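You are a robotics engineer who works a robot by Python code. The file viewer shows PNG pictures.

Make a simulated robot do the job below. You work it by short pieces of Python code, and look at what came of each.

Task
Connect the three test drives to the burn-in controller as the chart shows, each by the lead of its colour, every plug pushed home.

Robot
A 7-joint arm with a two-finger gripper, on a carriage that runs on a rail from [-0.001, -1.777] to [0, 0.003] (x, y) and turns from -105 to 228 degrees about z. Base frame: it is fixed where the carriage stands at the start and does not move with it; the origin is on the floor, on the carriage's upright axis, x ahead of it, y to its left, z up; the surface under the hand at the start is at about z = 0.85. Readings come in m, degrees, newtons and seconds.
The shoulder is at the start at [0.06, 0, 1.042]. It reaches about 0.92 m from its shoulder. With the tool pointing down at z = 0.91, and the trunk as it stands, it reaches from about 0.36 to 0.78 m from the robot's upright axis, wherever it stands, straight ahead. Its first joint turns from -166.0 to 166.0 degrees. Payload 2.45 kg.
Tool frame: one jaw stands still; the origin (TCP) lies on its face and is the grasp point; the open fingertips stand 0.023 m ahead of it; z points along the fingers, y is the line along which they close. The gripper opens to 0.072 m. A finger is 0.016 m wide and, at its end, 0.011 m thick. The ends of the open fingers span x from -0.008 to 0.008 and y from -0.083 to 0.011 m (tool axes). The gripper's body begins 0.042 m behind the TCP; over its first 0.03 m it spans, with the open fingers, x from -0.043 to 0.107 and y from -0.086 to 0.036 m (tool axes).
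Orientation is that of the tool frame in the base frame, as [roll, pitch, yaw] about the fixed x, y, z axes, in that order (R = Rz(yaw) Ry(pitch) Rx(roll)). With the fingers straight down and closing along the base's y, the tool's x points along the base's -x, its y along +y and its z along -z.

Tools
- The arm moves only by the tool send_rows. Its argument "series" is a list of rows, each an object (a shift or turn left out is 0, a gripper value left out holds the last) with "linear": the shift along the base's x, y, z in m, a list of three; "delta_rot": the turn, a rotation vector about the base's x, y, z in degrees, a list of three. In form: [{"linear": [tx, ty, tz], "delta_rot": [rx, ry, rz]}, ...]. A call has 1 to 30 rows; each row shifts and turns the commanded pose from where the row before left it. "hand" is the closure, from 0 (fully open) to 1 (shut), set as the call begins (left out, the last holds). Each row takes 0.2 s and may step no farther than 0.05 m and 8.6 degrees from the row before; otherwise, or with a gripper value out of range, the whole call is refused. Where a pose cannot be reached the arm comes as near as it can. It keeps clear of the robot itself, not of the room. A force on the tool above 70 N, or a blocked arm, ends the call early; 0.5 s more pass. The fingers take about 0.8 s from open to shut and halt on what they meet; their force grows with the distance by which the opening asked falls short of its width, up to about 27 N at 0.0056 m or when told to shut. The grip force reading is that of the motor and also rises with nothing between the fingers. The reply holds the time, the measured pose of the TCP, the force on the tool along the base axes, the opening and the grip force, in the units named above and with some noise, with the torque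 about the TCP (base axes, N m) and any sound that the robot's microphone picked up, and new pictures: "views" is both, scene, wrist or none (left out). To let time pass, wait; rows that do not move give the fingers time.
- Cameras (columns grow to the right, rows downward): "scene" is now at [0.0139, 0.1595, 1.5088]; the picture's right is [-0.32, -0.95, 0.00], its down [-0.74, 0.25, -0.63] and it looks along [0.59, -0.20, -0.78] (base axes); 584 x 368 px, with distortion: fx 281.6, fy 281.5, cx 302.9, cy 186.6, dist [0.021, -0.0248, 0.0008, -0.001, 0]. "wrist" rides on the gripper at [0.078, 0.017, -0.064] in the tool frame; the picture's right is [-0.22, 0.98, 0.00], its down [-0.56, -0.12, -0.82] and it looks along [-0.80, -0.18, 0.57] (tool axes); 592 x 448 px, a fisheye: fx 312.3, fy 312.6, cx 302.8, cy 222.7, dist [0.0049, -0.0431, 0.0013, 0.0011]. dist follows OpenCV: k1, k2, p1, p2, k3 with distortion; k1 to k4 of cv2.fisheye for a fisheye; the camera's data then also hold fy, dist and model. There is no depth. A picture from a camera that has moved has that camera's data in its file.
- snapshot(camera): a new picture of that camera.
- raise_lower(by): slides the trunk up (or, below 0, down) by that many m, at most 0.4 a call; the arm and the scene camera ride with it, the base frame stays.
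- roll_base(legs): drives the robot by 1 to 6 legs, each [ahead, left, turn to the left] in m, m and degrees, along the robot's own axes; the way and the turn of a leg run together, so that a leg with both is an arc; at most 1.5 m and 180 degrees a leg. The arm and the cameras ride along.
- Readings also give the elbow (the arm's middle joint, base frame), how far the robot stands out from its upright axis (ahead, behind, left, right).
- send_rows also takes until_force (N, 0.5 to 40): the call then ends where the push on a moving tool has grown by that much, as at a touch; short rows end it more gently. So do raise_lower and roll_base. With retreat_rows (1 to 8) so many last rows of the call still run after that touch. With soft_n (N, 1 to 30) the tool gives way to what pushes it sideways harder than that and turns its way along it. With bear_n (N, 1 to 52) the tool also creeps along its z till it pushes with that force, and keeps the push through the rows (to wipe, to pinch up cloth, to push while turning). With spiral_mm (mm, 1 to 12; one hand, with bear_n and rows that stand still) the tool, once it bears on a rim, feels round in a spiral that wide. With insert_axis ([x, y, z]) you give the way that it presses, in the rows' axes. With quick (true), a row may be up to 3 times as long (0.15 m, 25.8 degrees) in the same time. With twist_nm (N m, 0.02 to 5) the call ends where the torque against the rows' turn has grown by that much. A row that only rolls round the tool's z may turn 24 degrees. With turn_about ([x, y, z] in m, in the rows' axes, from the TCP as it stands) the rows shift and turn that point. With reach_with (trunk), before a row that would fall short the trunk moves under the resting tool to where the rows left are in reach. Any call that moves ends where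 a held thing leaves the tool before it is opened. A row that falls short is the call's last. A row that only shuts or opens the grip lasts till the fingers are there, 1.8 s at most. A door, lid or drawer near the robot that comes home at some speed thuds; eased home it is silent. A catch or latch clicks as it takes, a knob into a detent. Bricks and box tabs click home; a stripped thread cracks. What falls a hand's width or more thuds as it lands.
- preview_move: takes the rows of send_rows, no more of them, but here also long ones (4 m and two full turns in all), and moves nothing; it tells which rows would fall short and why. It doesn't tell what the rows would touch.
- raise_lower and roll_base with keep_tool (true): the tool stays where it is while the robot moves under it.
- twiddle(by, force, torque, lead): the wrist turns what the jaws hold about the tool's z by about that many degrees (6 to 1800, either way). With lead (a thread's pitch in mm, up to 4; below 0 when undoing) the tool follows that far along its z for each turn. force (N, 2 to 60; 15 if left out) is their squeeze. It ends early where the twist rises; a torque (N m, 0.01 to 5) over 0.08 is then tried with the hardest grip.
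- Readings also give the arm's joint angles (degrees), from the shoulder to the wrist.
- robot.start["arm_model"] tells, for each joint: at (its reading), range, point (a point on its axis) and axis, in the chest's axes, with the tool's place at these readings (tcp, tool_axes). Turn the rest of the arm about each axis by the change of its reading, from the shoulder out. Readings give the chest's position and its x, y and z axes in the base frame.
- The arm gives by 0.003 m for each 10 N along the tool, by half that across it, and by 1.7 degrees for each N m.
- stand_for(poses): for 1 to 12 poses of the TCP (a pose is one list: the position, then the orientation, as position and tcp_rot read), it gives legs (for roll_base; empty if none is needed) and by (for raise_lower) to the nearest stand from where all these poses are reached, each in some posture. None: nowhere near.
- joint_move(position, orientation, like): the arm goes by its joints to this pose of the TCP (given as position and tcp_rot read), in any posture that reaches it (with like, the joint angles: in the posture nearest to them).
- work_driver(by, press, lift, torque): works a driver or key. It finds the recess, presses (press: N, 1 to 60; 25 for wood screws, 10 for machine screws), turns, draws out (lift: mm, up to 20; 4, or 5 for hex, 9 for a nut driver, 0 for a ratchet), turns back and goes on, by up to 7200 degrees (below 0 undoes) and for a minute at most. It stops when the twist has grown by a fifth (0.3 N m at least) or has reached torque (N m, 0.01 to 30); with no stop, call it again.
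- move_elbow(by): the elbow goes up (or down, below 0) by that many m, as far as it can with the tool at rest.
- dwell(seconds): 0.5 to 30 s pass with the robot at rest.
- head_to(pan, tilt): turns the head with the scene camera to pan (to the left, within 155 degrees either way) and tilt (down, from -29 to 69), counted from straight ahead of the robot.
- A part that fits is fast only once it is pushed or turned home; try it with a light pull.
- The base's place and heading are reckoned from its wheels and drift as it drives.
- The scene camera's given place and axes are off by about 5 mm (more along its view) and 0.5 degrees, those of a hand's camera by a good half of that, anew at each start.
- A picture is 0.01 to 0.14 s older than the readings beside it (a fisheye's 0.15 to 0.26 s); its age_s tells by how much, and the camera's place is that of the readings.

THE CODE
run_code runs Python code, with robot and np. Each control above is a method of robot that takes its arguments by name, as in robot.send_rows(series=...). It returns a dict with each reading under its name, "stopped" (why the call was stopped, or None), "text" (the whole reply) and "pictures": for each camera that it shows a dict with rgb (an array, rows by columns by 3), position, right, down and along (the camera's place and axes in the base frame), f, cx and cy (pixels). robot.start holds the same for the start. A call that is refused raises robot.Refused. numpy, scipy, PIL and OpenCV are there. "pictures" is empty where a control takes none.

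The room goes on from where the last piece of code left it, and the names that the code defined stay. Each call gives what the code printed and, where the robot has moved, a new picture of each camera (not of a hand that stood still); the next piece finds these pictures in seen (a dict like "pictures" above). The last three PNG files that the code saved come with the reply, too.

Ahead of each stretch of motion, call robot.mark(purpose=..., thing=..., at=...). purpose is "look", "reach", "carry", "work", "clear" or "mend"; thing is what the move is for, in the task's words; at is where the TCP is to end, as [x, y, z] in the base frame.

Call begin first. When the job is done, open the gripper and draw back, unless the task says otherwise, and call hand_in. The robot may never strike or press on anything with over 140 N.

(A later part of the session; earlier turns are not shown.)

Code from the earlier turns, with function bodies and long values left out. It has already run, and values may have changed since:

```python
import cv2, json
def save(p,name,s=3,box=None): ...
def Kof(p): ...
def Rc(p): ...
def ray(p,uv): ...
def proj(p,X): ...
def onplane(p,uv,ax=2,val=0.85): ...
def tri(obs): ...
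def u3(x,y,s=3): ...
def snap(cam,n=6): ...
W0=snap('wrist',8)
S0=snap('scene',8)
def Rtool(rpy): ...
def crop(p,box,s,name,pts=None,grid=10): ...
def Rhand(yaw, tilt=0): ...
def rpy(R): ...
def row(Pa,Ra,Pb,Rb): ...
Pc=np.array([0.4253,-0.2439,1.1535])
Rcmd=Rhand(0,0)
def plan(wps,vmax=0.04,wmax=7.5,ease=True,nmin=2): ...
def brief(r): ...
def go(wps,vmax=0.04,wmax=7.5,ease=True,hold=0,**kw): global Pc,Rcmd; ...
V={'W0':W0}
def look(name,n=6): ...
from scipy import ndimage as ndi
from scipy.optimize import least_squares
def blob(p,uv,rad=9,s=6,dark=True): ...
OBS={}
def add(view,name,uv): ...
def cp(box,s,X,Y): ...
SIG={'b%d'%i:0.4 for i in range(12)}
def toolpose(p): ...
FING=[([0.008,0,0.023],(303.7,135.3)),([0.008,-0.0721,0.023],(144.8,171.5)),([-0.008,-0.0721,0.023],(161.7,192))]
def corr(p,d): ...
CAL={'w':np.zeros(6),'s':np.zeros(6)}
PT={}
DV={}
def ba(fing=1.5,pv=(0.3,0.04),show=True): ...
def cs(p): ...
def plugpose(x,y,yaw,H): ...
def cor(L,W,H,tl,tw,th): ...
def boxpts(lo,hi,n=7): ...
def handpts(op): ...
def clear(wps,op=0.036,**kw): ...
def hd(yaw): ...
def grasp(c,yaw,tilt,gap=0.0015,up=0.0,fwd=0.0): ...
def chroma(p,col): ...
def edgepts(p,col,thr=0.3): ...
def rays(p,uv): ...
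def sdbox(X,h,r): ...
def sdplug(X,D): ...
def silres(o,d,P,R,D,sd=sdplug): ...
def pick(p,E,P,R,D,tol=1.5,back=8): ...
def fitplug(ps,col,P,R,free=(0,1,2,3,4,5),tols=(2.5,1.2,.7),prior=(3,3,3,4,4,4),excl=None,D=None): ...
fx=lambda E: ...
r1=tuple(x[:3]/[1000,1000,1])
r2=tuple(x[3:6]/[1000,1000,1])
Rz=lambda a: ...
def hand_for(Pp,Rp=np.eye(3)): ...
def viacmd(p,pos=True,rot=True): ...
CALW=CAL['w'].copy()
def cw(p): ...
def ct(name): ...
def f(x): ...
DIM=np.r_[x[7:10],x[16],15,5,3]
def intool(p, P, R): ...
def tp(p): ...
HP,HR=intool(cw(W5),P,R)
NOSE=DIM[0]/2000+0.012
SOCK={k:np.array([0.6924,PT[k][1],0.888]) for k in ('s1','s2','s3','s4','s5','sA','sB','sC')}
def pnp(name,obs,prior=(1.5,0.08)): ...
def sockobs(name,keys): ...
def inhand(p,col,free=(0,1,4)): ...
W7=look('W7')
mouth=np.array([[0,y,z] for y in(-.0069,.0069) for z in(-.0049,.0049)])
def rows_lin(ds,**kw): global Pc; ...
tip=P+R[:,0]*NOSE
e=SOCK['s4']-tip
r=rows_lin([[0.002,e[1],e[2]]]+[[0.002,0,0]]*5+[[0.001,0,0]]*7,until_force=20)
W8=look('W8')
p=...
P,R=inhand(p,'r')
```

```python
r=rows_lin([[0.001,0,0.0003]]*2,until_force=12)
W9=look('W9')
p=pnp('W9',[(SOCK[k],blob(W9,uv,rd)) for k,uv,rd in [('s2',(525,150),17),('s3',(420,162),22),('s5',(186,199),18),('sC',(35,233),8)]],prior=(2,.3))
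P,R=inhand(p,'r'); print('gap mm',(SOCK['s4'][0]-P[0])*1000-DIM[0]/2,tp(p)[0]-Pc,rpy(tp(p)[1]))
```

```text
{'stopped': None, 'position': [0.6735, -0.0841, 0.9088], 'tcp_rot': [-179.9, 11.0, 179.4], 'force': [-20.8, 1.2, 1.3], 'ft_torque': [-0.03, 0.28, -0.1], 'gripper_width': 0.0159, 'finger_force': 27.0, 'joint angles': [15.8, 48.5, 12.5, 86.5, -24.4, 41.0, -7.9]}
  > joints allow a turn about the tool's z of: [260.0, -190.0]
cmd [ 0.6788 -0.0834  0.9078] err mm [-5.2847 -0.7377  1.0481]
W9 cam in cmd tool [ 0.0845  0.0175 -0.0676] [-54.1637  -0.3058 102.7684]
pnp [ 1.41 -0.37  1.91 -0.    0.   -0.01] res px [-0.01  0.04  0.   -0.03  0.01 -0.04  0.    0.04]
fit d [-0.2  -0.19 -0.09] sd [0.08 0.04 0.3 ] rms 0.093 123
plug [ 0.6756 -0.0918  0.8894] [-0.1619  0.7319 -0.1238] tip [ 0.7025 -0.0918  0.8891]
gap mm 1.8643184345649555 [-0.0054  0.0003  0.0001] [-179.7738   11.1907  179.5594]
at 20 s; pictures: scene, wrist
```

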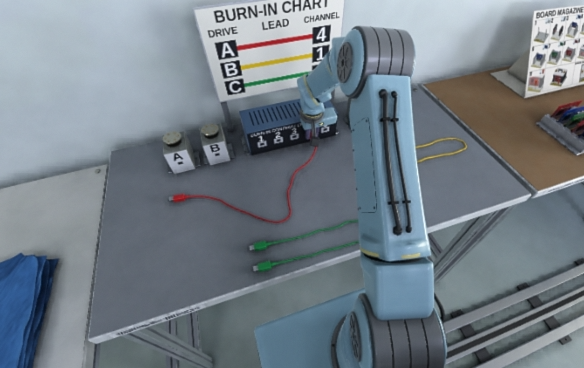

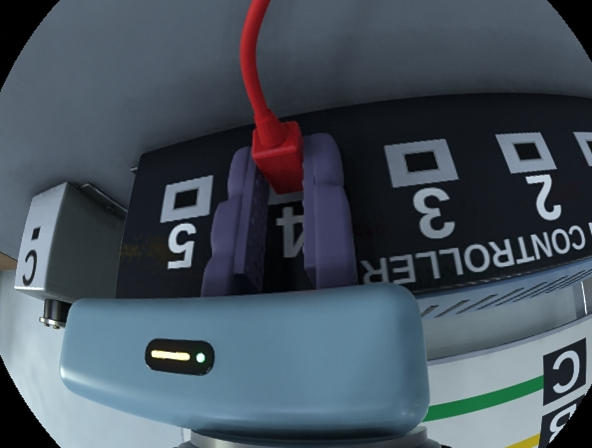

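```python
r=rows_lin([[-0.003,0,0],[-0.003,0,0],[-0.002,0,0],[0,0,0],[0,0,0]])
W10=look('W10')
p=pnp('W10',[(SOCK[k],blob(W10,uv,rd)) for k,uv,rd in [('s2',(525,152),17),('s3',(420,163),22),('s5',(186,200),18),('sC',(35,234),8)]],prior=(2,.3))
P,R=inhand(p,'r'); print('gap mm',(SOCK['s4'][0]-P[0])*1000-DIM[0]/2,tp(p)[0]-Pc,rpy(tp(p)[1]))
S10=snap('scene'); crop(S10,(150,175,230,225),14,'a.png')
```

```text
{'stopped': None, 'position': [0.6732, -0.0842, 0.9084], 'tcp_rot': [-179.8, 11.9, 179.8], 'force': [2.4, -1.5, -1.3], 'ft_torque': [-0.06, 0.0, -0.02], 'gripper_width': 0.0159, 'finger_force': 26.6, 'joint angles': [16.0, 48.0, 12.5, 87.8, -24.2, 39.1, -7.4]}
  > mean force: [2.58, -1.01, -0.75]
  > joints allow a turn about the tool's z of: [260.0, -190.0]
cmd [ 0.6708 -0.0834  0.9078] err mm [ 2.4153 -0.8377  0.6481]
W10 cam in cmd tool [ 0.0786  0.0164 -0.0648] [-55.0483  -0.0603 102.5387]
pnp [ 2.06 -0.62  2.26 -0.01  0.01 -0.05] res px [-0.01  0.05 -0.   -0.03  0.02 -0.04 -0.    0.04]
fit d [-0.2 -0.2 -0.1] sd [0.08 0.04 0.3 ] rms 0.095 123
plug [ 0.6755 -0.0919  0.8891] [-0.2068 -0.1858  0.142 ] tip [ 0.7025 -0.0918  0.8892]
gap mm 1.9363481509575973 [ 0.0022  0.0002 -0.0002] [-179.7331   12.1006  179.8337]
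at 21 s; pictures: scene, wrist, a.png
```

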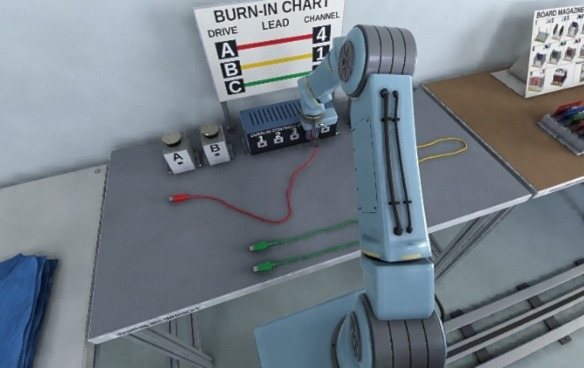

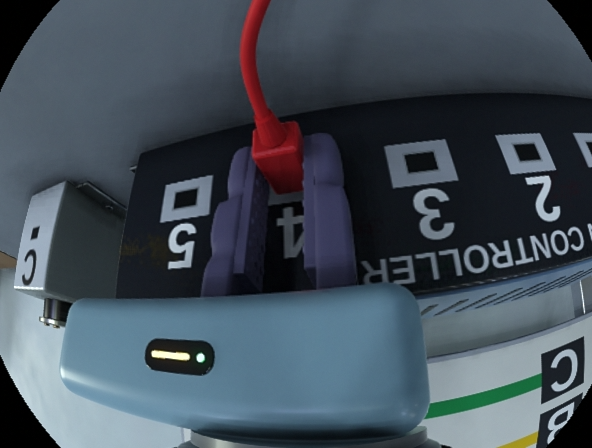

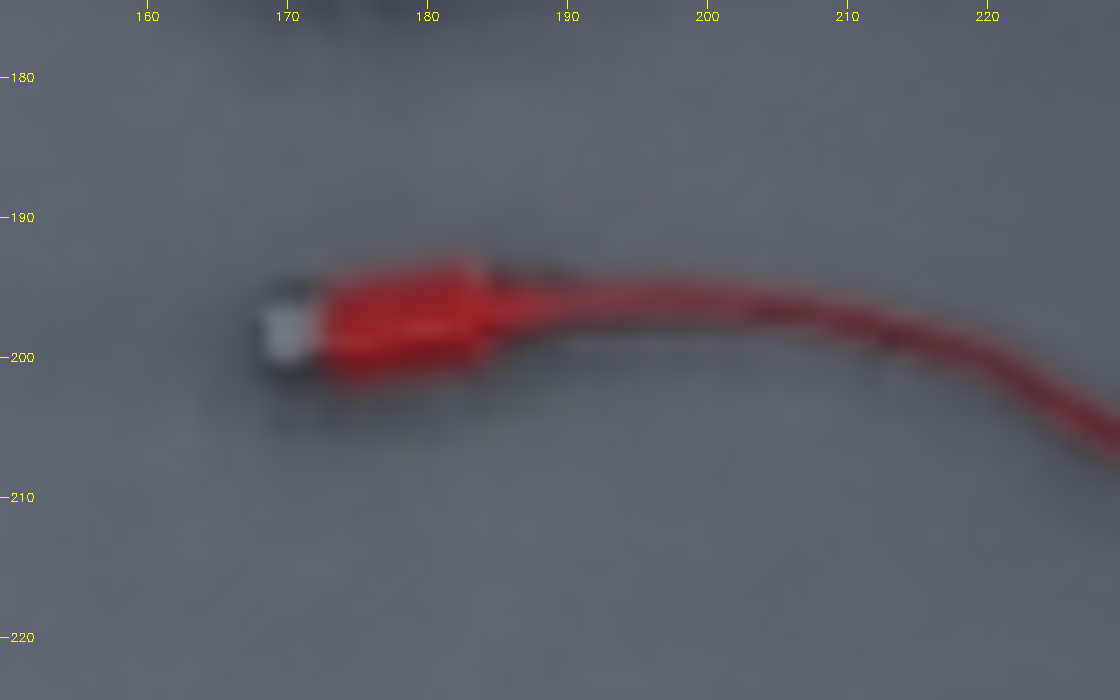

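```python
k=(p['position'][2]-0.888)/(p['position'][2]-P[2]); DIM[:4]*=k; print(k,DIM); NOSE=DIM[0]/2000+0.012; ZC=0.857; ZT=0.8492
def scenefit(S,col,uv_tip,uv_back):
    p=cs(S); a=onplane(p,uv_tip,2,ZC); b=onplane(p,uv_back,2,ZC); yaw=np.degrees(np.arctan2(*(a-b)[1::-1]))
    P,R,e=fitplug(p,col,(a+b)/2,Rz(yaw),free=(0,1,5),tols=(5,3,2),prior=(6,6,6,10,10,10)); print('scene',P,rpy(R)[2],'first',(a+b)/2,yaw); return (P[0],P[1],rpy(R)[2])
print(scenefit(S0,'r',(149.5,204),(160.5,200)),r2)
q=scenefit(S10,'r',(172.7,198.3),(184,197))
def release(up=0.04,back=0.012,hand=0.5):
    global Pc
    ds=[[0,0,0],[0,0.0025,0.002],[-back*.2,0.001,up*.3],[-back*.4,0,up*.4],[-back*.4,0,up*.25]]
    return rows_lin(ds,hand=hand)
robot.mark(purpose='clear',thing='red lead, plug in channel 4',at=list(Pc+[-.012,.0035,.04]))
r=release()
pg=grasp(q,q[2],12,gap=0.006,up=0.032)
wps=[([0.615,0.08,0.962],Rhand(22,12)),([0.572,0.27,0.945],Rhand(q[2]-8,12)),pg]
clear(wps)
robot.mark(purpose='reach',thing='red lead, second plug',at=list(grasp(q,q[2],12)[0]))
r=go(wps)
W11=look('W11')
P,R,e=fitplug(cw(W11),'r',np.array([q[0],q[1],ZC]),Rz(q[2]),free=(0,1,5),excl=fx,tols=(5,2.5,1.2,.7)); print(P,rpy(R))
crop(W11,(200,30,400,190),6,'a.png',e)
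```

```text
1.0159382048749115 [30.331  17.1414 13.9152  2.0397 15.      5.      3.    ]
fit d [1.02 0.09 6.59] sd [0.2  0.12 0.69] rms 0.556 37
scene [0.5908 0.4096 0.857 ] 105.07493078056623 first [0.591  0.4086 0.857 ] 98.48618156789566
(np.float64(0.590797636996074), np.float64(0.40959294371558064), np.float64(105.07493078056623)) (np.float64(0.5899250227735576), np.float64(0.4131289997462763), np.float64(103.45477603072632))
fit d [-1.55  0.19  1.49] sd [0.17 0.12 0.85] rms 0.536 36
scene [0.5845 0.3437 0.857 ] 80.77736734485244 first [0.585  0.3452 0.857 ] 79.29049509543705
{'stopped': None, 'position': [0.6598, -0.079, 0.947], 'tcp_rot': [-179.8, 11.9, 179.8], 'force': [-0.9, 0.1, 0.0], 'ft_torque': [-0.02, 0.0, 0.0], 'gripper_width': 0.036, 'finger_force': 0.2, 'joint angles': [16.5, 43.1, 13.2, 90.0, -23.9, 42.2, -8.6]}
  > joints allow a turn about the tool's z of: [290.0, -190.0]
cmd [ 0.6588 -0.0799  0.9478] err mm [ 1.0153  0.8623 -0.7519]
[('ctl', 23), ('ctl', 28), ('ctl', 35), ('ctl', 40), ('ctl', 45), ('ctl', 49), ('ctl', 52), ('ctl', 57), ('B', 61), ('B', 60), ('Bf', 61), ('Bf', 63), ('Af', 55), ('A', 44), ('A', 39)] every row is in reach
{'stopped': None, 'position': [0.57, 0.3418, 0.9075], 'tcp_rot': [179.7, 11.8, -99.2], 'force': [0.6, 0.1, 0.0], 'ft_torque': [0.01, -0.01, 0.03], 'gripper_width': 0.036, 'finger_force': 0.1, 'joint angles': [-11.1, 53.4, 34.4, 85.3, -40.1, 48.8, -42.4]}
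  > joints allow a turn about the tool's z of: [330.0, -140.0]
cmd [0.5695 0.342  0.9071] [-180.       12.      -99.2226] err mm [ 0.4733 -0.1552  0.4393] 15 rows
W11 cam in cmd tool [ 0.0779  0.0172 -0.0647] [-54.7975   0.2353 102.6312]
fit d [ 0.81  0.23 -1.51] sd [0.09 0.05 0.25] rms 0.28 135
[0.5844 0.3445 0.857 ] [ 0.      0.     79.2635]
at 26 s; pictures: scene, wrist, a.png
```

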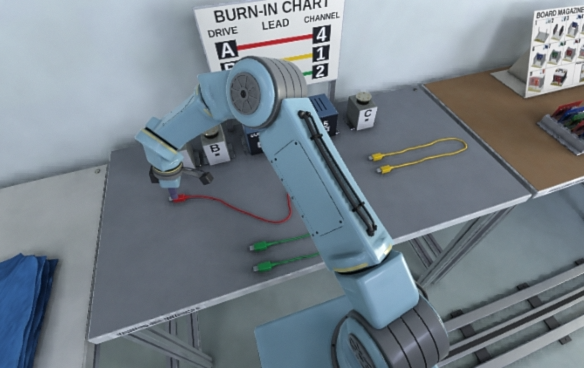

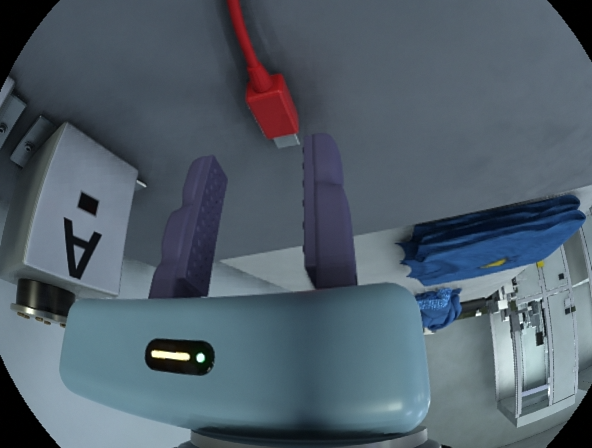

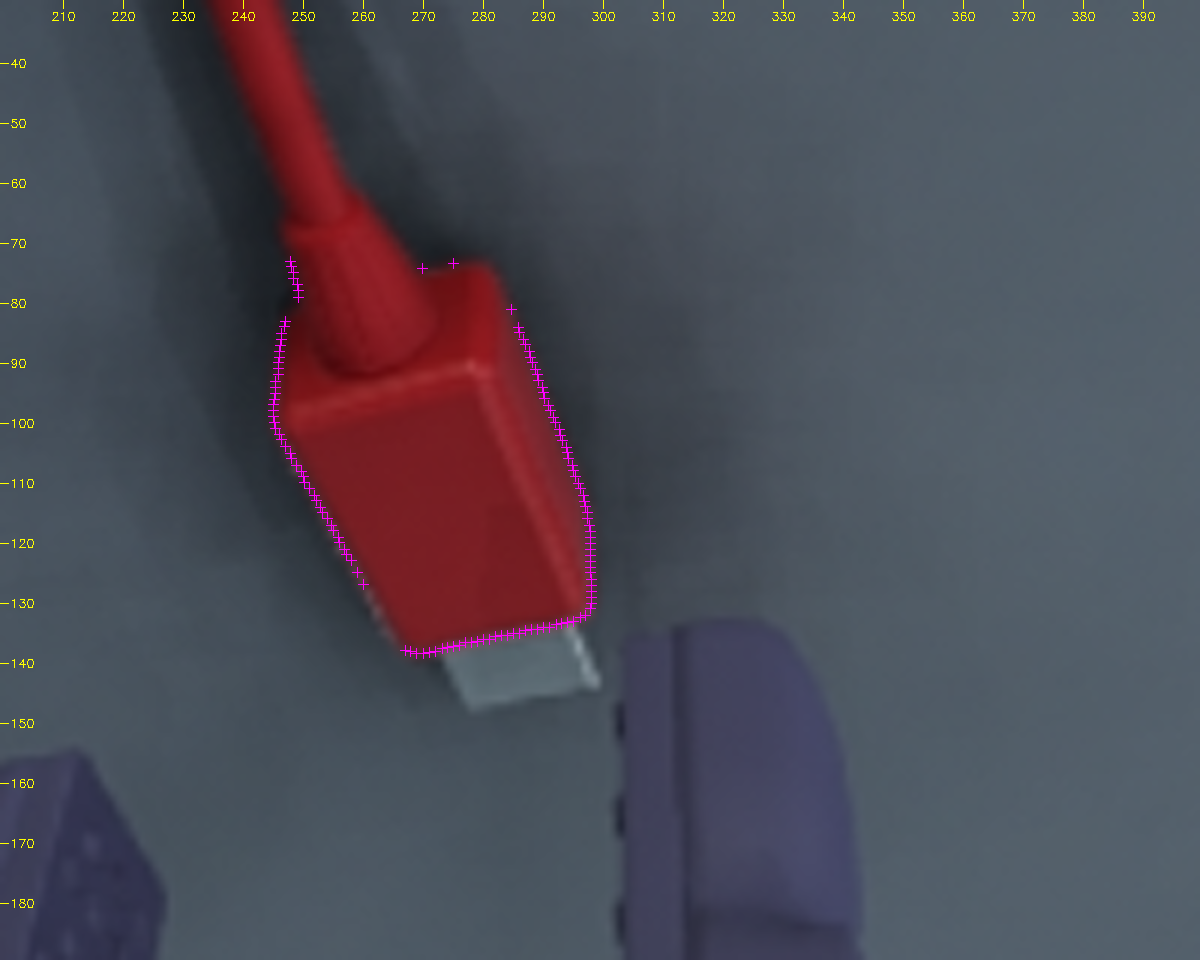

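```python
sA=blob(W11,(88,203),18); add('W11','sA',sA); print(sA,proj(cw(W11),SOCK['sA']))
for fr in [(0,1,2,5),(0,1,2,3,4,5)]:
    P2,R2,e=fitplug(cw(W11),'r',P,R,free=fr,excl=fx,tols=(2.5,1.2,.7),prior=(6,3,4,4,4,4)); print(P2,rpy(R2))
for v,qq in (('W3',r1),('W3',r2),('W4',r1),('W4',r2)):
    P2,R2,e=fitplug(cw(V[v]),'r',np.array([qq[0],qq[1],.856]),Rz(qq[2]),free=(0,1,2,5),excl=fx,tols=(2.5,1.2,.7),prior=(6,3,4,4,4,4)); print(v,P2,rpy(R2))
```

```text
[ 87.8116 203.4913] [ 81.6673 204.0419]
fit d [ 5.54 -1.36 -4.87  2.61] sd [0.23 0.07 0.22 0.17] rms 0.087 173
[0.5868 0.3497 0.8521] [ 0.      0.     81.8772]
fit d [ 5.79 -1.44 -5.15  0.09 -0.7   2.79] sd [0.41 0.13 0.44 0.68 0.8  0.3 ] rms 0.086 176
[0.5869 0.35   0.8518] [ 0.074  -0.7036 82.0553]
fit d [-1.9   0.39  1.17  0.49] sd [0.22 0.07 0.21 0.17] rms 0.082 181
W3 [0.646  0.4243 0.8572] [  0.       0.     103.0692]
fit d [-1.91 -0.41  1.16 -0.01] sd [0.23 0.06 0.22 0.17] rms 0.126 187
W3 [0.5908 0.4114 0.8572] [  0.       0.     103.4404]
fit d [-1.94  0.57 -0.05 -0.36] sd [0.25 0.1  0.19 0.26] rms 0.064 130
W4 [0.6458 0.4242 0.856 ] [  0.       0.     102.2201]
fit d [-1.9   0.77 -0.02 -0.15] sd [0.21 0.07 0.14 0.18] rms 0.095 200
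W4 [0.5896 0.4111 0.856 ] [  0.       0.     103.3089]
at 26 s; pictures: none, as the robot has not moved
```

```python
def gray(p,s): return ndi.gaussian_filter(p['rgb'].astype(float).mean(2),s)
def samp(g,uv): return ndi.map_coordinates(g,[uv[:,1],uv[:,0]],order=1,mode='nearest')
def handmask(op):
    m=np.zeros((448,592),np.uint8)
    cv2.fillPoly(m,[np.array([(298,128),(335,126),(348,185),(362,280),(420,278),(440,448),(50,448),(62,292),(298,283)])],1)
    if op>0.05: pl=[(145,165),(168,192),(138,305),(78,305),(112,190)]
    elif op>0.025: pl=[(214,148),(232,178),(214,305),(144,305),(158,212),(186,152)]
    else: pl=[(300,100),(306,212),(272,212),(268,305),(196,305),(208,205),(228,145),(248,100)]
    cv2.fillPoly(m,[np.array(pl)],1); return m
def facegrid(k,hw=0.027,z0=0.876,z1=0.928,st=0.0005):
    y,z=np.meshgrid(np.arange(-hw,hw,st)+SOCK[k][1],np.arange(z0,z1,st)); return np.c_[np.full(y.size,0.6924),y.ravel(),z.ravel()]
def facepnp(name,faces,op,extra=(),prior=(2,0.12),x0=None):
    p=V[name]; x=np.zeros(6) if x0 is None else x0; m=handmask(op)
    for sg in (3,1.6,0.9):
        T=[]
        for X,ref,rop in faces:
            pr=ct(ref); uv=proj(corr(p,CALW+x),X); ur=proj(pr,X)
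            ok=(samp(m.astype(float),uv)<.01)&(samp(handmask(rop).astype(float),ur)<.01)&(uv[:,0]>3)&(uv[:,0]<588)
            ratio=np.linalg.norm(X.mean(0)-p['position'])/np.linalg.norm(X.mean(0)-pr['position'])
            sr=np.sqrt(max((sg**2+.5)*ratio**2-.5,.05)); T.append((X[ok],samp(gray(pr,sr),ur[ok])))
        g=gray(p,sg)
        def f(x):
            c=corr(p,CALW+x); r=[]
            for X,t in T:
                a=samp(g,proj(c,X)); Y=(X-X.mean(0))[:,1:]*40; A=np.c_[t,t[:,None]*Y,np.ones(len(t)),Y]
                r.append((a-A@np.linalg.lstsq(A,a,rcond=None)[0])/a.std()/(.12*np.sqrt(len(a)/150)))
            for X,uv in extra: r.append((proj(c,X)-uv)/.2)
            return np.concatenate(r+[x[:3]/prior[0],x[3:]/prior[1]])
        s=least_squares(f,x,diff_step=None,x_scale=[1,1,1,.1,.1,.1],jac=lambda x:np.array([(f(x+h)-f(x-h))/(2*h.sum()) for h in np.diag([.1,.1,.1,.02,.02,.02])]).T); x=s.x
    DV[name]=x; print('facepnp',np.round(x,2),'sd',np.round(np.sqrt(np.diag(np.linalg.inv(s.jac.T@s.jac))),2),'cost',round(s.cost,1),[len(t[1]) for t in T]); return ct(name)
p=facepnp('W11',[(facegrid('sA'),'W2',.072)],.036)
print(p['position']-cw(W11)['position'],tp(p)[0]-Pc)
P2,R2,e=fitplug(p,'r',P,R,free=(0,1,2,5),excl=fx,tols=(5,2.5,1.2,.7),prior=(6,3,4,4,4,4)); print(P2,rpy(R2))
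crop(W11,(0,100,170,330),5,'a.png',proj(p,np.array([PT[k] for k in('Abr','Abl','Atr','Atl','sA')])))
```

```text
facepnp [-0.32  0.45 -4.76  0.08 -0.04 -0.04] sd [0.4  0.33 0.32 0.09 0.11 0.1 ] cost 30.6 [11340]
[-0.0011 -0.0041  0.0023] [-0.0005 -0.0037  0.0029]
fit d [ 1.21 -1.13 -2.77  2.62] sd [0.23 0.07 0.22 0.17] rms 0.081 173
[0.5857 0.3455 0.8542] [ 0.      0.     81.8832]
at 26 s; pictures: a.png
```

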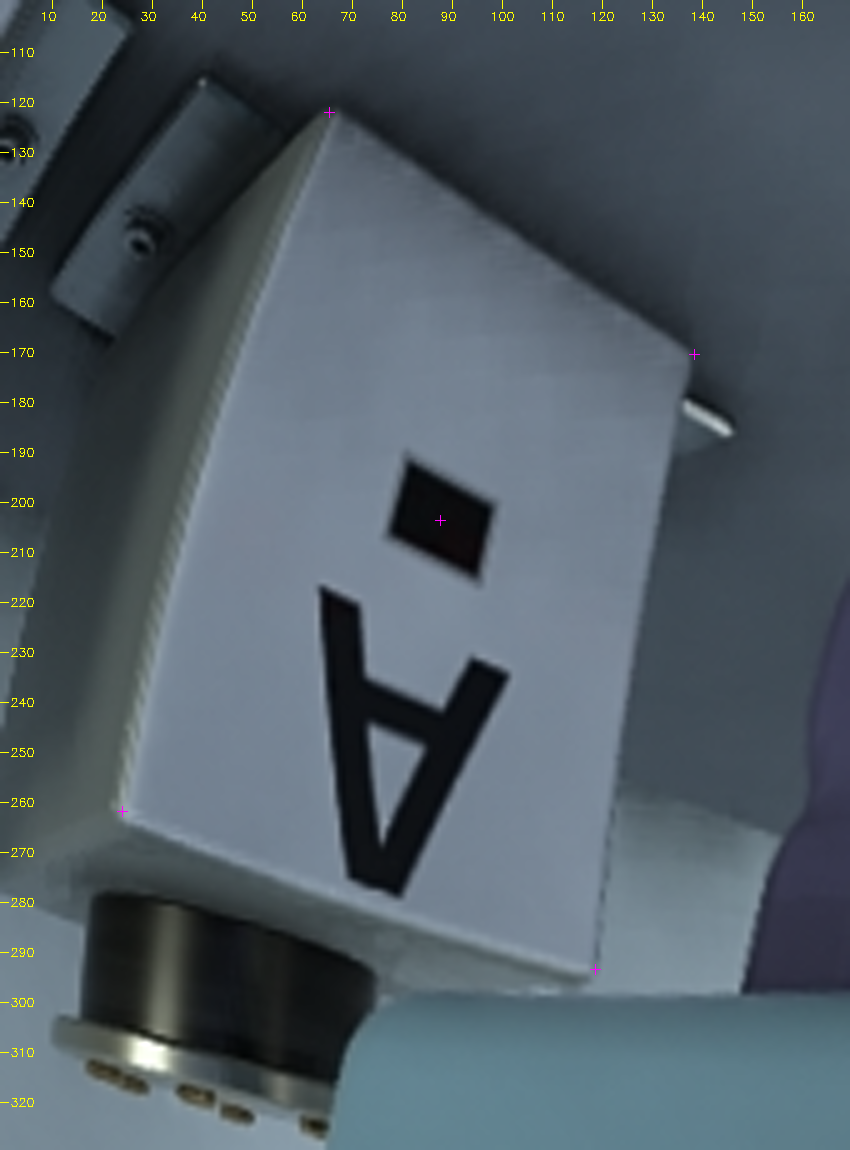

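```python
for i in range(3):
    r=robot.snapshot(camera='wrist'); p=r['pictures']['wrist']; print(p['age_s'],p['position'],blob(p,(88,203),18))
print(W11['position'],W11['age_s'],blob(seen['wrist'],(88,203),18))
W11b=look('W11b')
p=facepnp('W11b',[(facegrid('sA'),'W2',.072)],.036)
print(p['position']-cw(W11b)['position'],tp(p)[0]-Pc)
P2,R2,e=fitplug(p,'r',P,R,free=(0,1,2,5),excl=fx,tols=(5,2.5,1.2,.7),prior=(6,3,4,4,4,4)); print(P2,rpy(R2))
```

```text
0.177 [0.5382 0.2562 0.9541] [ 87.815  203.4903]
0.177 [0.5382 0.2562 0.9541] [ 87.8165 203.4903]
0.177 [0.5382 0.2562 0.9541] [ 87.8068 203.4869]
[0.5382 0.2562 0.9541] 0.177 [ 87.811 203.492]
W11b cam in cmd tool [ 0.0779  0.0172 -0.0647] [-54.7975   0.2353 102.6312]
facepnp [-0.33  0.45 -4.76  0.08 -0.04 -0.04] sd [0.4  0.33 0.32 0.09 0.11 0.1 ] cost 30.6 [11340]
[-0.0011 -0.0041  0.0023] [-0.0005 -0.0037  0.0029]
fit d [ 1.23 -1.14 -2.79  2.64] sd [0.23 0.07 0.22 0.17] rms 0.081 173
[0.5857 0.3455 0.8542] [ 0.      0.     81.9066]
at 26 s; pictures: none, as the robot has not moved
```

```python
r=robot.dwell(seconds=0.5); brief(r)
W12=look('W12',2)
p=facepnp('W12',[(facegrid('sA'),'W2',.072)],.036)
print(p['position']-cw(W12)['position'],tp(p)[0]-Pc)
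P2,R2,e=fitplug(p,'r',P,R,free=(0,1,2,5),excl=fx,tols=(5,2.5,1.2,.7),prior=(6,3,4,4,4,4)); print(P2,rpy(R2))
P2,R2,e=fitplug(cw(W12),'r',P,R,free=(0,1,2,5),excl=fx,tols=(5,2.5,1.2,.7),prior=(6,3,4,4,4,4)); print(P2,rpy(R2))
```

```text
{'stopped': None, 'position': [0.5696, 0.3422, 0.9069], 'tcp_rot': [179.8, 11.9, -99.3], 'force': [-0.6, 0.0, -0.9], 'ft_torque': [0.03, 0.01, -0.03], 'gripper_width': 0.036, 'finger_force': 0.1, 'joint angles': [-11.0, 53.3, 34.4, 85.4, -40.1, 48.6, -42.3]}
  > mean force: [-0.38, -0.15, 0.0]
W12 cam in cmd tool [ 0.0773  0.0176 -0.0641] [-54.8052   0.1828 102.6021]
facepnp [ 0.09 -0.32 -1.14  0.07 -0.03 -0.02] sd [0.39 0.33 0.32 0.09 0.11 0.1 ] cost 26.4 [11340]
[-0.0005 -0.0011  0.0002] [-0.0002  0.0001  0.0004]
fit d [ 1.61 -1.35 -2.8   2.55] sd [0.22 0.07 0.21 0.17] rms 0.086 178
[0.586  0.3459 0.8542] [ 0.      0.     81.8161]
fit d [ 2.87 -1.6  -2.8   2.54] sd [0.22 0.07 0.21 0.17] rms 0.088 178
[0.5865 0.3471 0.8542] [ 0.      0.     81.8051]
at 27 s; pictures: scene, wrist
```

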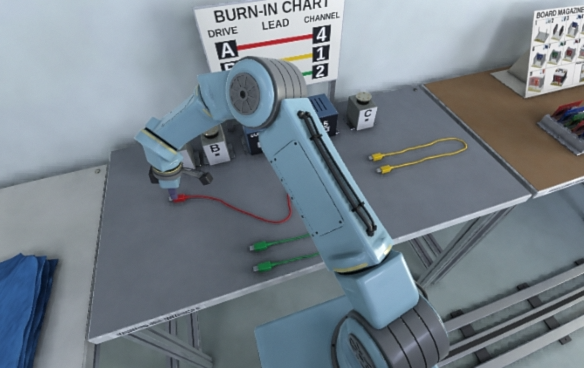

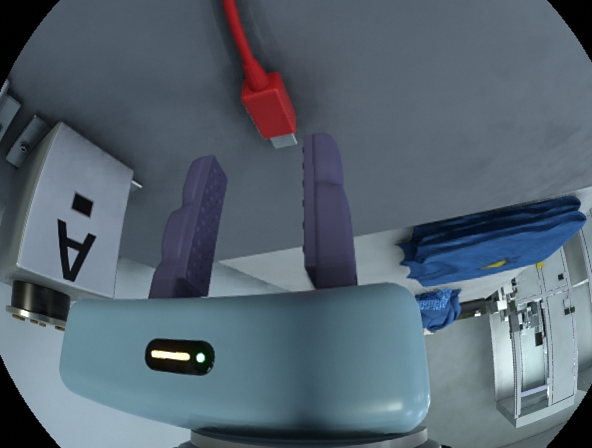

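```python
ZC=0.8552; ZT=0.8488
def take(q,col,name,tilt=12):
    global HP,HR
    g=grasp(q,q[2],tilt,gap=0.0015,fwd=-0.001); g0=grasp(q,q[2],tilt,gap=0.003,up=0.012,fwd=-0.001)
    r=go([g0,g],vmax=0.012,until_force=6)
    if r['stopped']: return
    r=robot.send_rows(series=[{'linear':[0,0,0]}],hand=1.0); brief(r)
    p=cw(look(name,2))
    TP,TRr=tp(p); P0=TP+TRr@Rcmd.T@(np.array([q[0],q[1],ZC])+hd(q[2]+90)*.0015-Pc); R0=TRr@Rcmd.T@Rz(q[2])
    P,R,e=fitplug(p,col,P0,R0,free=(0,1,2,5),excl=fx,tols=(3,1.5,.7),prior=(3,1.5,1,2,2,1))
    HP,HR=intool(p,P,R); print('in hand',HP,rpy(HR)); crop(V[name],(220,80,340,220),7,'a.png',e)
take((0.586,0.3459,81.8),'r','W13')
```

```text
{'stopped': None, 'position': [0.5762, 0.3407, 0.8748], 'tcp_rot': [179.8, 11.8, -98.3], 'force': [0.7, -0.1, 0.2], 'ft_torque': [0.0, 0.01, 0.03], 'gripper_width': 0.036, 'finger_force': 0.2, 'joint angles': [-11.6, 56.9, 33.3, 84.1, -40.8, 46.2, -42.6]}
  > joints allow a turn about the tool's z of: [300.0, -140.0]
cmd [0.5754 0.3423 0.8747] [180.   12.  -98.2] err mm [ 0.8273 -1.5633  0.1393] 5 rows
{'stopped': None, 'position': [0.5761, 0.3406, 0.8747], 'tcp_rot': [179.8, 11.8, -98.3], 'force': [-0.4, 0.2, -0.4], 'ft_torque': [0.0, 0.0, -0.03], 'gripper_width': 0.016, 'finger_force': 26.7, 'joint angles': [-11.6, 56.9, 33.3, 84.2, -40.8, 46.2, -42.6]}
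  > mean force: [-0.09, 0.16, -0.14]
  > joints allow a turn about the tool's z of: [300.0, -140.0]
W13 cam in cmd tool [ 0.0788  0.0179 -0.0633] [-54.987    0.2147 102.6377]
fit d [-0.67 -0.41  0.47  0.4 ] sd [0.27 0.11 0.19 0.26] rms 0.07 122
in hand [-0.0004 -0.0089  0.0195] [-179.9152  -11.9997  179.5923]
at 30 s; pictures: scene, wrist, a.png
```

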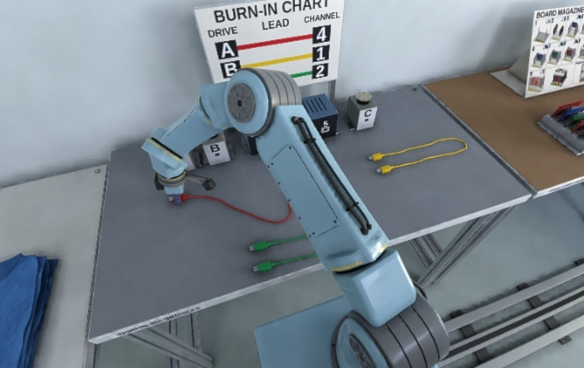

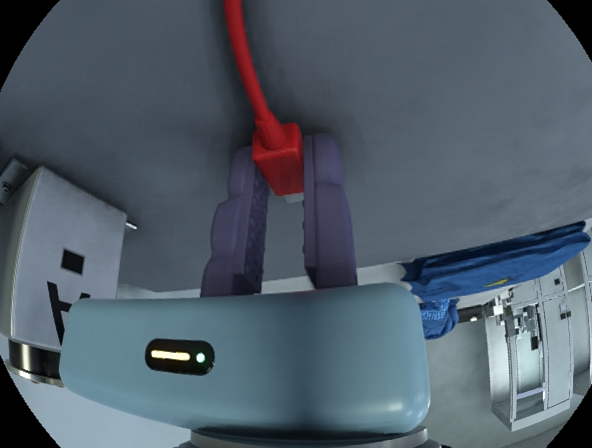

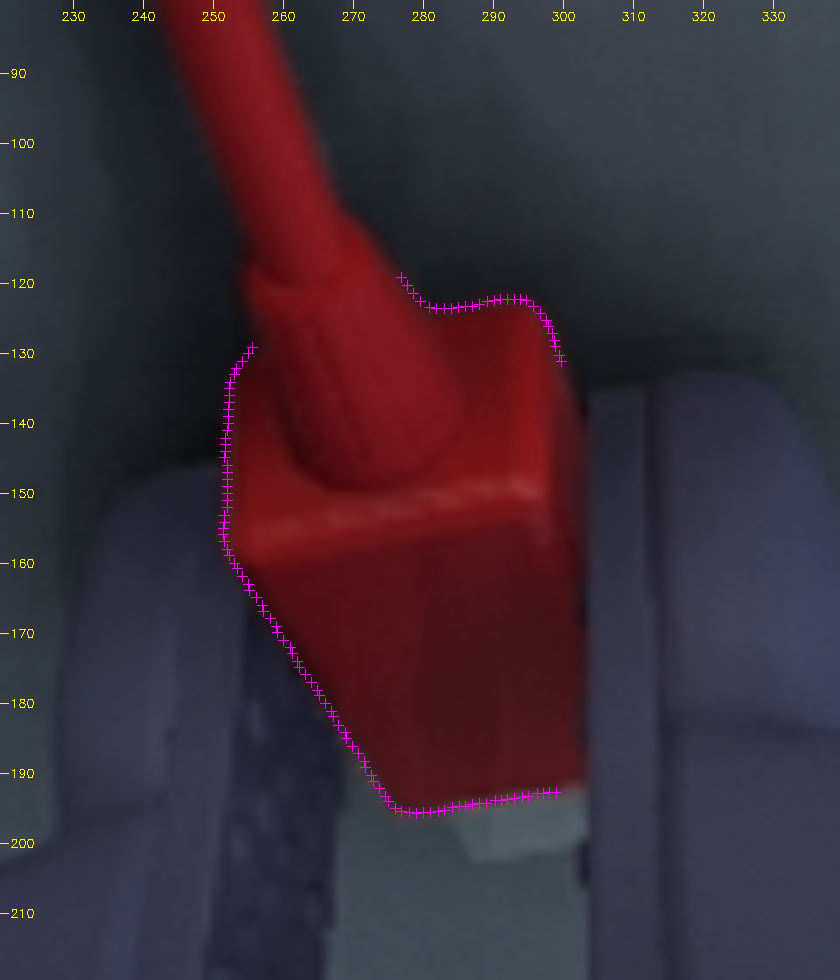

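```python
del OBS['sA']['W11']
add('W12','sA',blob(W12,(82,204),18)); add('W13','sA',blob(V['W13'],(72,260),20))
for k_,uv,rd in [('s2',(525,152),17),('s3',(420,163),22),('s5',(186,200),18),('sC',(35,234),8)]: add('W10',k_,blob(W10,uv,rd))
# more points on drive A's face, carried over from the face fit
pA=ct('W12')
for n,X in [('a1',[.6924,.305,.92]),('a2',[.6924,.343,.92]),('a3',[.6924,.324,.905])]:
    add('W2',n,proj(ct('W2'),X)); add('W12',n,proj(pA,X)); SIG[n]=0.35
STALE={'W1':(2.5,.15),'W2':(2.5,.4),'W6':(2.5,.06)}
def ba2():
    names=[n for n in OBS if len(OBS[n])>1]; views=sorted({v for n in names for v in OBS[n]}); wv=[v for v in views if v[0]=='W']
    x0=np.r_[CALW,CAL['s'],np.concatenate([DV.get(v,np.zeros(6)) for v in wv]),np.concatenate([(PT[n] if n in PT else tri([(V[v],OBS[n][v]) for v in OBS[n]])[0])*1000 for n in names])]
    o=12+6*len(wv); idx={v:[i for i,n in enumerate(names) if v in OBS[n]] for v in views}; si=[i for i,n in enumerate(names) if n[0]=='s']
    pv=np.array([[STALE.get(v,(.8,.08))[0]]*3+[STALE.get(v,(.8,.08))[1]]*3 for v in wv])
    def res(x):
        X=x[o:].reshape(-1,3)/1000; r=[]
        for v in views:
            c=corr(V[v],x[:6]+x[12+6*wv.index(v):18+6*wv.index(v)]) if v[0]=='W' else corr(V[v],x[6:12])
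            e=np.atleast_2d(proj(c,X[idx[v]]))-np.array([OBS[names[i]][v] for i in idx[v]]); r.append((e/np.array([SIG.get(names[i],0.2) for i in idx[v]])[:,None]).ravel())
        P,R=toolpose(W0); r.append((proj(corr(W0,x[:6]),P+np.array([f[0] for f in FING])@R.T)-np.array([f[1] for f in FING])).ravel()/1.5)
        r+=[x[:3]/3,x[3:6]/0.35,x[6:9]/6,x[9:12]/0.5,(x[12:o].reshape(-1,6)/pv).ravel(),(X[si,2]-X[si,2].mean())*1000/.2,(X[si,0]-X[si,0].mean())*1000/.5]
        return np.concatenate(r)
    s=least_squares(res,x0,loss='soft_l1',f_scale=2); x=s.x; print(s.cost,'w',x[:6],'s',x[6:12])
    for i,v in enumerate(wv): print(v,np.round(x[12+6*i:18+6*i],2))
    out={n:x[o+3*i:o+3*i+3]/1000 for i,n in enumerate(names)}
    for n in names:
        if n[0]=='s': print(n,out[n],(out[n]-SOCK[n])*1000)
    return x,wv,out
xx,wv,out=ba2()
```

```text
9.714467084474153 w [-1.5877  2.9365 -4.1768 -0.1467 -0.1031  0.2182] s [ 1.405   0.7384  0.7302 -0.2653 -0.2283  0.3182]
W0 [-0.49  0.15 -0.23 -0.   -0.01  0.02]
W1 [-0.73  0.36 -1.69 -0.01 -0.02  0.04]
W10 [ 1.32 -0.53  0.41  0.    0.01 -0.02]
W12 [-0.29 -0.31 -0.48  0.01 -0.02  0.  ]
W13 [-0.06  0.24 -0.1  -0.01 -0.   -0.  ]
W2 [ 0.43 -0.21 -0.26  0.06 -0.19  0.23]
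W6 [ 1.41  0.09 -1.95  0.    0.02  0.  ]
s5 [ 0.6897 -0.1462  0.8893] [-2.6612  0.3092  1.3275]
s4 [ 0.6898 -0.0919  0.8893] [-2.5956  0.2112  1.2821]
s3 [ 0.6899 -0.0378  0.8893] [-2.526   0.0826  1.2851]
s2 [0.6898 0.0164 0.8893] [-2.6074 -0.0705  1.2983]
s1 [0.6898 0.0707 0.8893] [-2.5759 -0.2959  1.2625]
sB [0.6898 0.2131 0.8893] [-2.5542 -0.4552  1.2722]
sA [0.6897 0.3233 0.8892] [-2.7331 -0.9693  1.2413]
sC [ 0.6897 -0.2989  0.8893] [-2.6738  0.6535  1.2587]
at 30 s; pictures: none, as the robot has not moved
```

```python
CALW=xx[:6].copy(); CAL['w']=CALW.copy(); CAL['s']=xx[6:12].copy(); PT.update(out)
for i,v in enumerate(wv): DV[v]=xx[12+6*i:18+6*i]
XF,ZS=0.6898,0.8893
SOCK={k:np.array([XF,PT[k][1],ZS]) for k in SOCK}
def facegrid(k,hw=0.027,z0=0.877,z1=0.929,st=0.0005):
    y,z=np.meshgrid(np.arange(-hw,hw,st)+SOCK[k][1],np.arange(z0,z1,st)); return np.c_[np.full(y.size,XF),y.ravel(),z.ravel()]
q=cw(W0); P_,R_=toolpose(W0); Tt2=R_.T@(q['position']-P_); TR2=R_.T@Rc(q)
for v in ('W0','W10','W12','W13'): print(v,'true-cmd mm',(tp(ct(v))[0]-V[v]['cmd'][0])*1000)
p=ct('W10'); P,R,e=fitplug(p,'r',SOCK['s4']-[DIM[0]/2000,0,0],np.eye(3),free=(0,1,2,4,5),excl=fx,prior=(3,2,2,1,1,1)); print('seated plug - socket',(P-SOCK['s4'])*1000,rpy(R),DIM[0]/2)
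p=ct('W12'); P,R,e=fitplug(p,'r',np.array([.586,.346,.855]),Rz(81.8),free=(0,1,2,5),excl=fx,tols=(4,2,.7),prior=(6,3,4,4,4,4)); print('lying plug',P)
p=cw(V['W13']); TP,TRr=tp(p); P,R,e=fitplug(p,'r',TP+TRr@HP,TRr@HR,free=(0,1,2,5),excl=fx,tols=(3,1.5,.7),prior=(3,1.5,2,2,2,1)); HP,HR=intool(p,P,R); print(HP,rpy(HR),P)
pre=hand_for(SOCK['sA']+[-NOSE-0.007,0,0])
wps=[([0.577,0.342,0.90],Rhand(76,12)),([0.597,0.338,0.92],Rhand(30,12)),(pre[0]+[-.022,0,.003],Rhand(3,12)),pre]
clear(wps,op=0.017,vmax=0.025)
```

```text
W0 true-cmd mm [-0.2622  0.3192  1.0424]
W10 true-cmd mm [ 0.4358 -0.2236  0.5369]
W12 true-cmd mm [0.3564 0.5771 0.1918]
W13 true-cmd mm [-0.0534  0.076  -0.2322]
fit d [-0.56 -0.1   0.35  0.55 -0.26] sd [0.41 0.16 0.31 0.49 0.28] rms 0.082 124
seated plug - socket [-15.7258  -0.098    0.3509] [-0.0013  0.547  -0.2629] 15.165498096715837
fit d [-0.12 -0.05 -0.55  0.07] sd [0.22 0.07 0.21 0.17] rms 0.082 178
lying plug [0.586  0.3459 0.8544]
fit d [-0.47  0.46  0.37  0.07] sd [0.27 0.11 0.19 0.26] rms 0.065 122
[-0.     -0.0084  0.019 ] [-179.901   -11.9996  179.5239] [0.5841 0.3451 0.8555]
[('A', 24), ('A', 28), ('A', 30), ('A', 33), ('A', 36), ('A', 38), ('A', 40), ('A', 43), ('A', 46), ('B', 46), ('B', 43), ('B', 38), ('B', 29), ('A', 25)] every row is in reach
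at 30 s; pictures: scene, wrist
```

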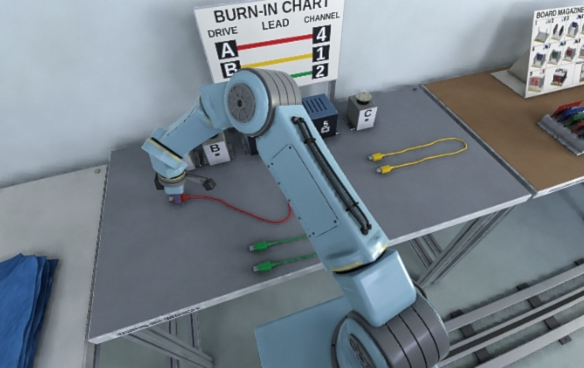

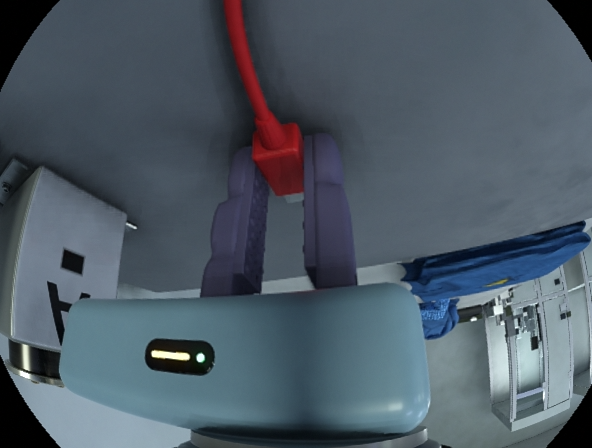

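```python
robot.mark(purpose='carry',thing='red lead, plug to drive A',at=list(hand_for(SOCK['sA']+[-NOSE,0,0])[0]))
r=go(wps,vmax=0.025,hold=1)
W14=look('W14',2)
p=facepnp('W14',[(facegrid('sA'),'W12',.036),(facegrid('sB'),'W2',.072)],.017,prior=(1.2,.1))
P,R=inhand(p,'r'); print('socket',SOCK['sA'],'true-cmd',(tp(p)[0]-Pc)*1000)
crop(W14,(80,110,380,300),5,'a.png',np.r_[proj(p,SOCK['sA']+mouth),proj(p,SOCK['sB']+mouth)])
```

```text
{'stopped': None, 'position': [0.6519, 0.3313, 0.9089], 'tcp_rot': [179.9, 11.8, 179.6], 'force': [-0.4, 1.2, 0.0], 'ft_torque': [0.0, -0.02, -0.01], 'gripper_width': 0.016, 'finger_force': 26.6, 'joint angles': [-28.0, 56.0, 5.6, 68.7, -29.1, 53.7, 26.4]}
  > joints allow a turn about the tool's z of: [210.0, -210.0]
cmd [0.6517 0.3317 0.9079] [180.      12.     179.5343] err mm [ 0.1714 -0.4313  0.9844] 15 rows
W14 cam in cmd tool [ 0.0791  0.0156 -0.0643] [-54.7594   0.1209 102.5428]
facepnp [ 3.24 -1.43 -1.28 -0.22  0.12 -0.19] sd [0.19 0.2  0.22 0.08 0.08 0.03] cost 149.2 [2330, 10588]
fit d [ 0.08 -0.14  0.6 ] sd [0.08 0.04 0.29] rms 0.077 121
plug [0.6544 0.3248 0.8891] [-0.1013  0.5525  0.1678] tip [0.6815 0.3249 0.8889]
socket [0.6898 0.3233 0.8893] true-cmd [-1.3932  1.6901 -0.1914]
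at 33 s; pictures: scene, wrist, a.png
```

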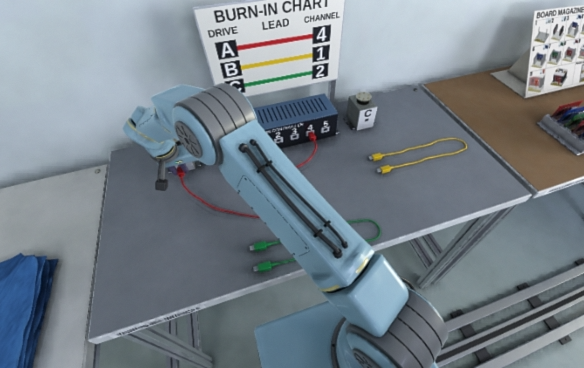

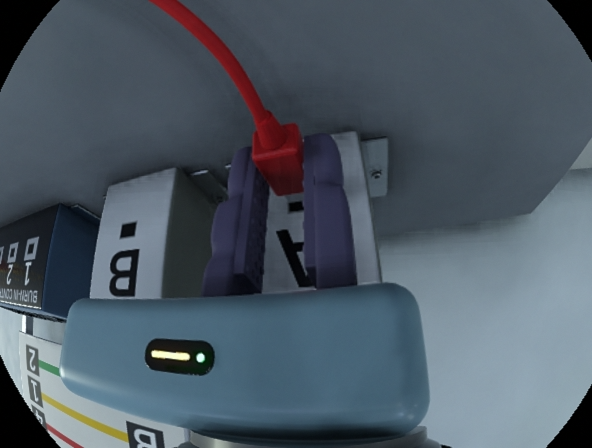

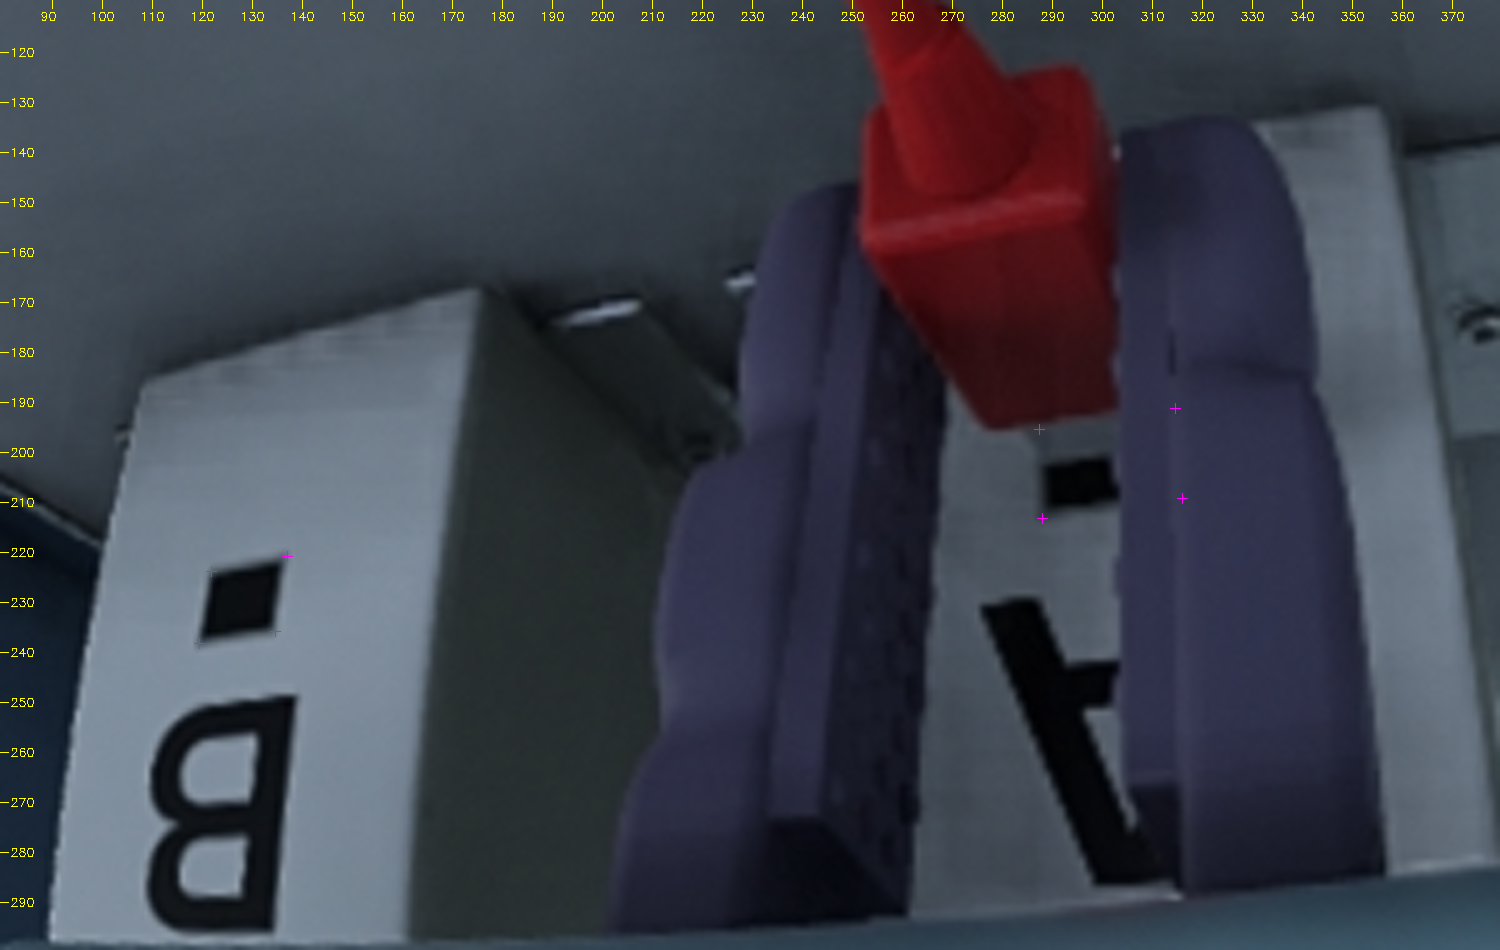

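```python
def push(k,P,R,what):
    tip=P+R[:,0]*NOSE; e=SOCK[k]+[0,0,0.0002]-tip; gap=e[0]; tot=SOCK[k][0]-0.0157-P[0]+0.0058
    a=max(gap-0.003,0.001); ds=[[a*.45,e[1]*.7,e[2]*.7],[a*.55,e[1]*.3,e[2]*.3]]; rest=tot-a
    n=int((rest-0.0075)/0.0025); ds+=[[0.0025,0,0]]*n; rest-=n*0.0025; ds+=[[rest/6,0,0]]*6+[[0,0,0]]
    robot.mark(purpose='work',thing=what,at=list(Pc+[tot-0.0058,e[1],e[2]]))
    return rows_lin(ds,until_force=22)
r=push('sA',P,R,'red lead, plug into drive A')
W15=look('W15',2)
p=facepnp('W15',[(facegrid('sA'),'W12',.036),(facegrid('sB'),'W2',.072)],.017,prior=(2,.3),x0=DV['W14']*.5)
P,R=inhand(p,'r'); print('plug - socket',(P-SOCK['sA'])*1000,'true-cmd',(tp(p)[0]-Pc)*1000)
```

```text
{'stopped': None, 'position': [0.6725, 0.3294, 0.9067], 'tcp_rot': [179.9, 11.2, 179.4], 'force': [-13.9, -0.4, -0.9], 'ft_torque': [0.01, 0.19, -0.05], 'gripper_width': 0.016, 'finger_force': 26.6, 'joint angles': [-27.0, 59.1, 5.9, 61.7, -29.4, 58.8, 22.4]}
  > joints allow a turn about the tool's z of: [200.0, -210.0]
  > heard: snap
cmd [0.6773 0.3301 0.9086] err mm [-4.7697 -0.7247 -1.8507]
W15 cam in cmd tool [ 0.0832  0.0169 -0.0655] [-54.1966  -0.1327 102.6789]
facepnp [ 2.02 -1.54 -1.05 -0.38  0.25 -0.06] sd [0.22 0.22 0.31 0.1  0.11 0.03] cost 108.8 [1908, 11083]
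fit d [ 0.11 -0.16  0.76] sd [0.08 0.04 0.29] rms 0.082 123
plug [0.6751 0.3231 0.8891] [-0.0507  1.1294  0.0683] tip [0.7022 0.3232 0.8886]
plug - socket [-14.7104  -0.1046  -0.1988] true-cmd [-6.091   1.6784 -0.8163]
at 36 s; pictures: scene, wrist
```

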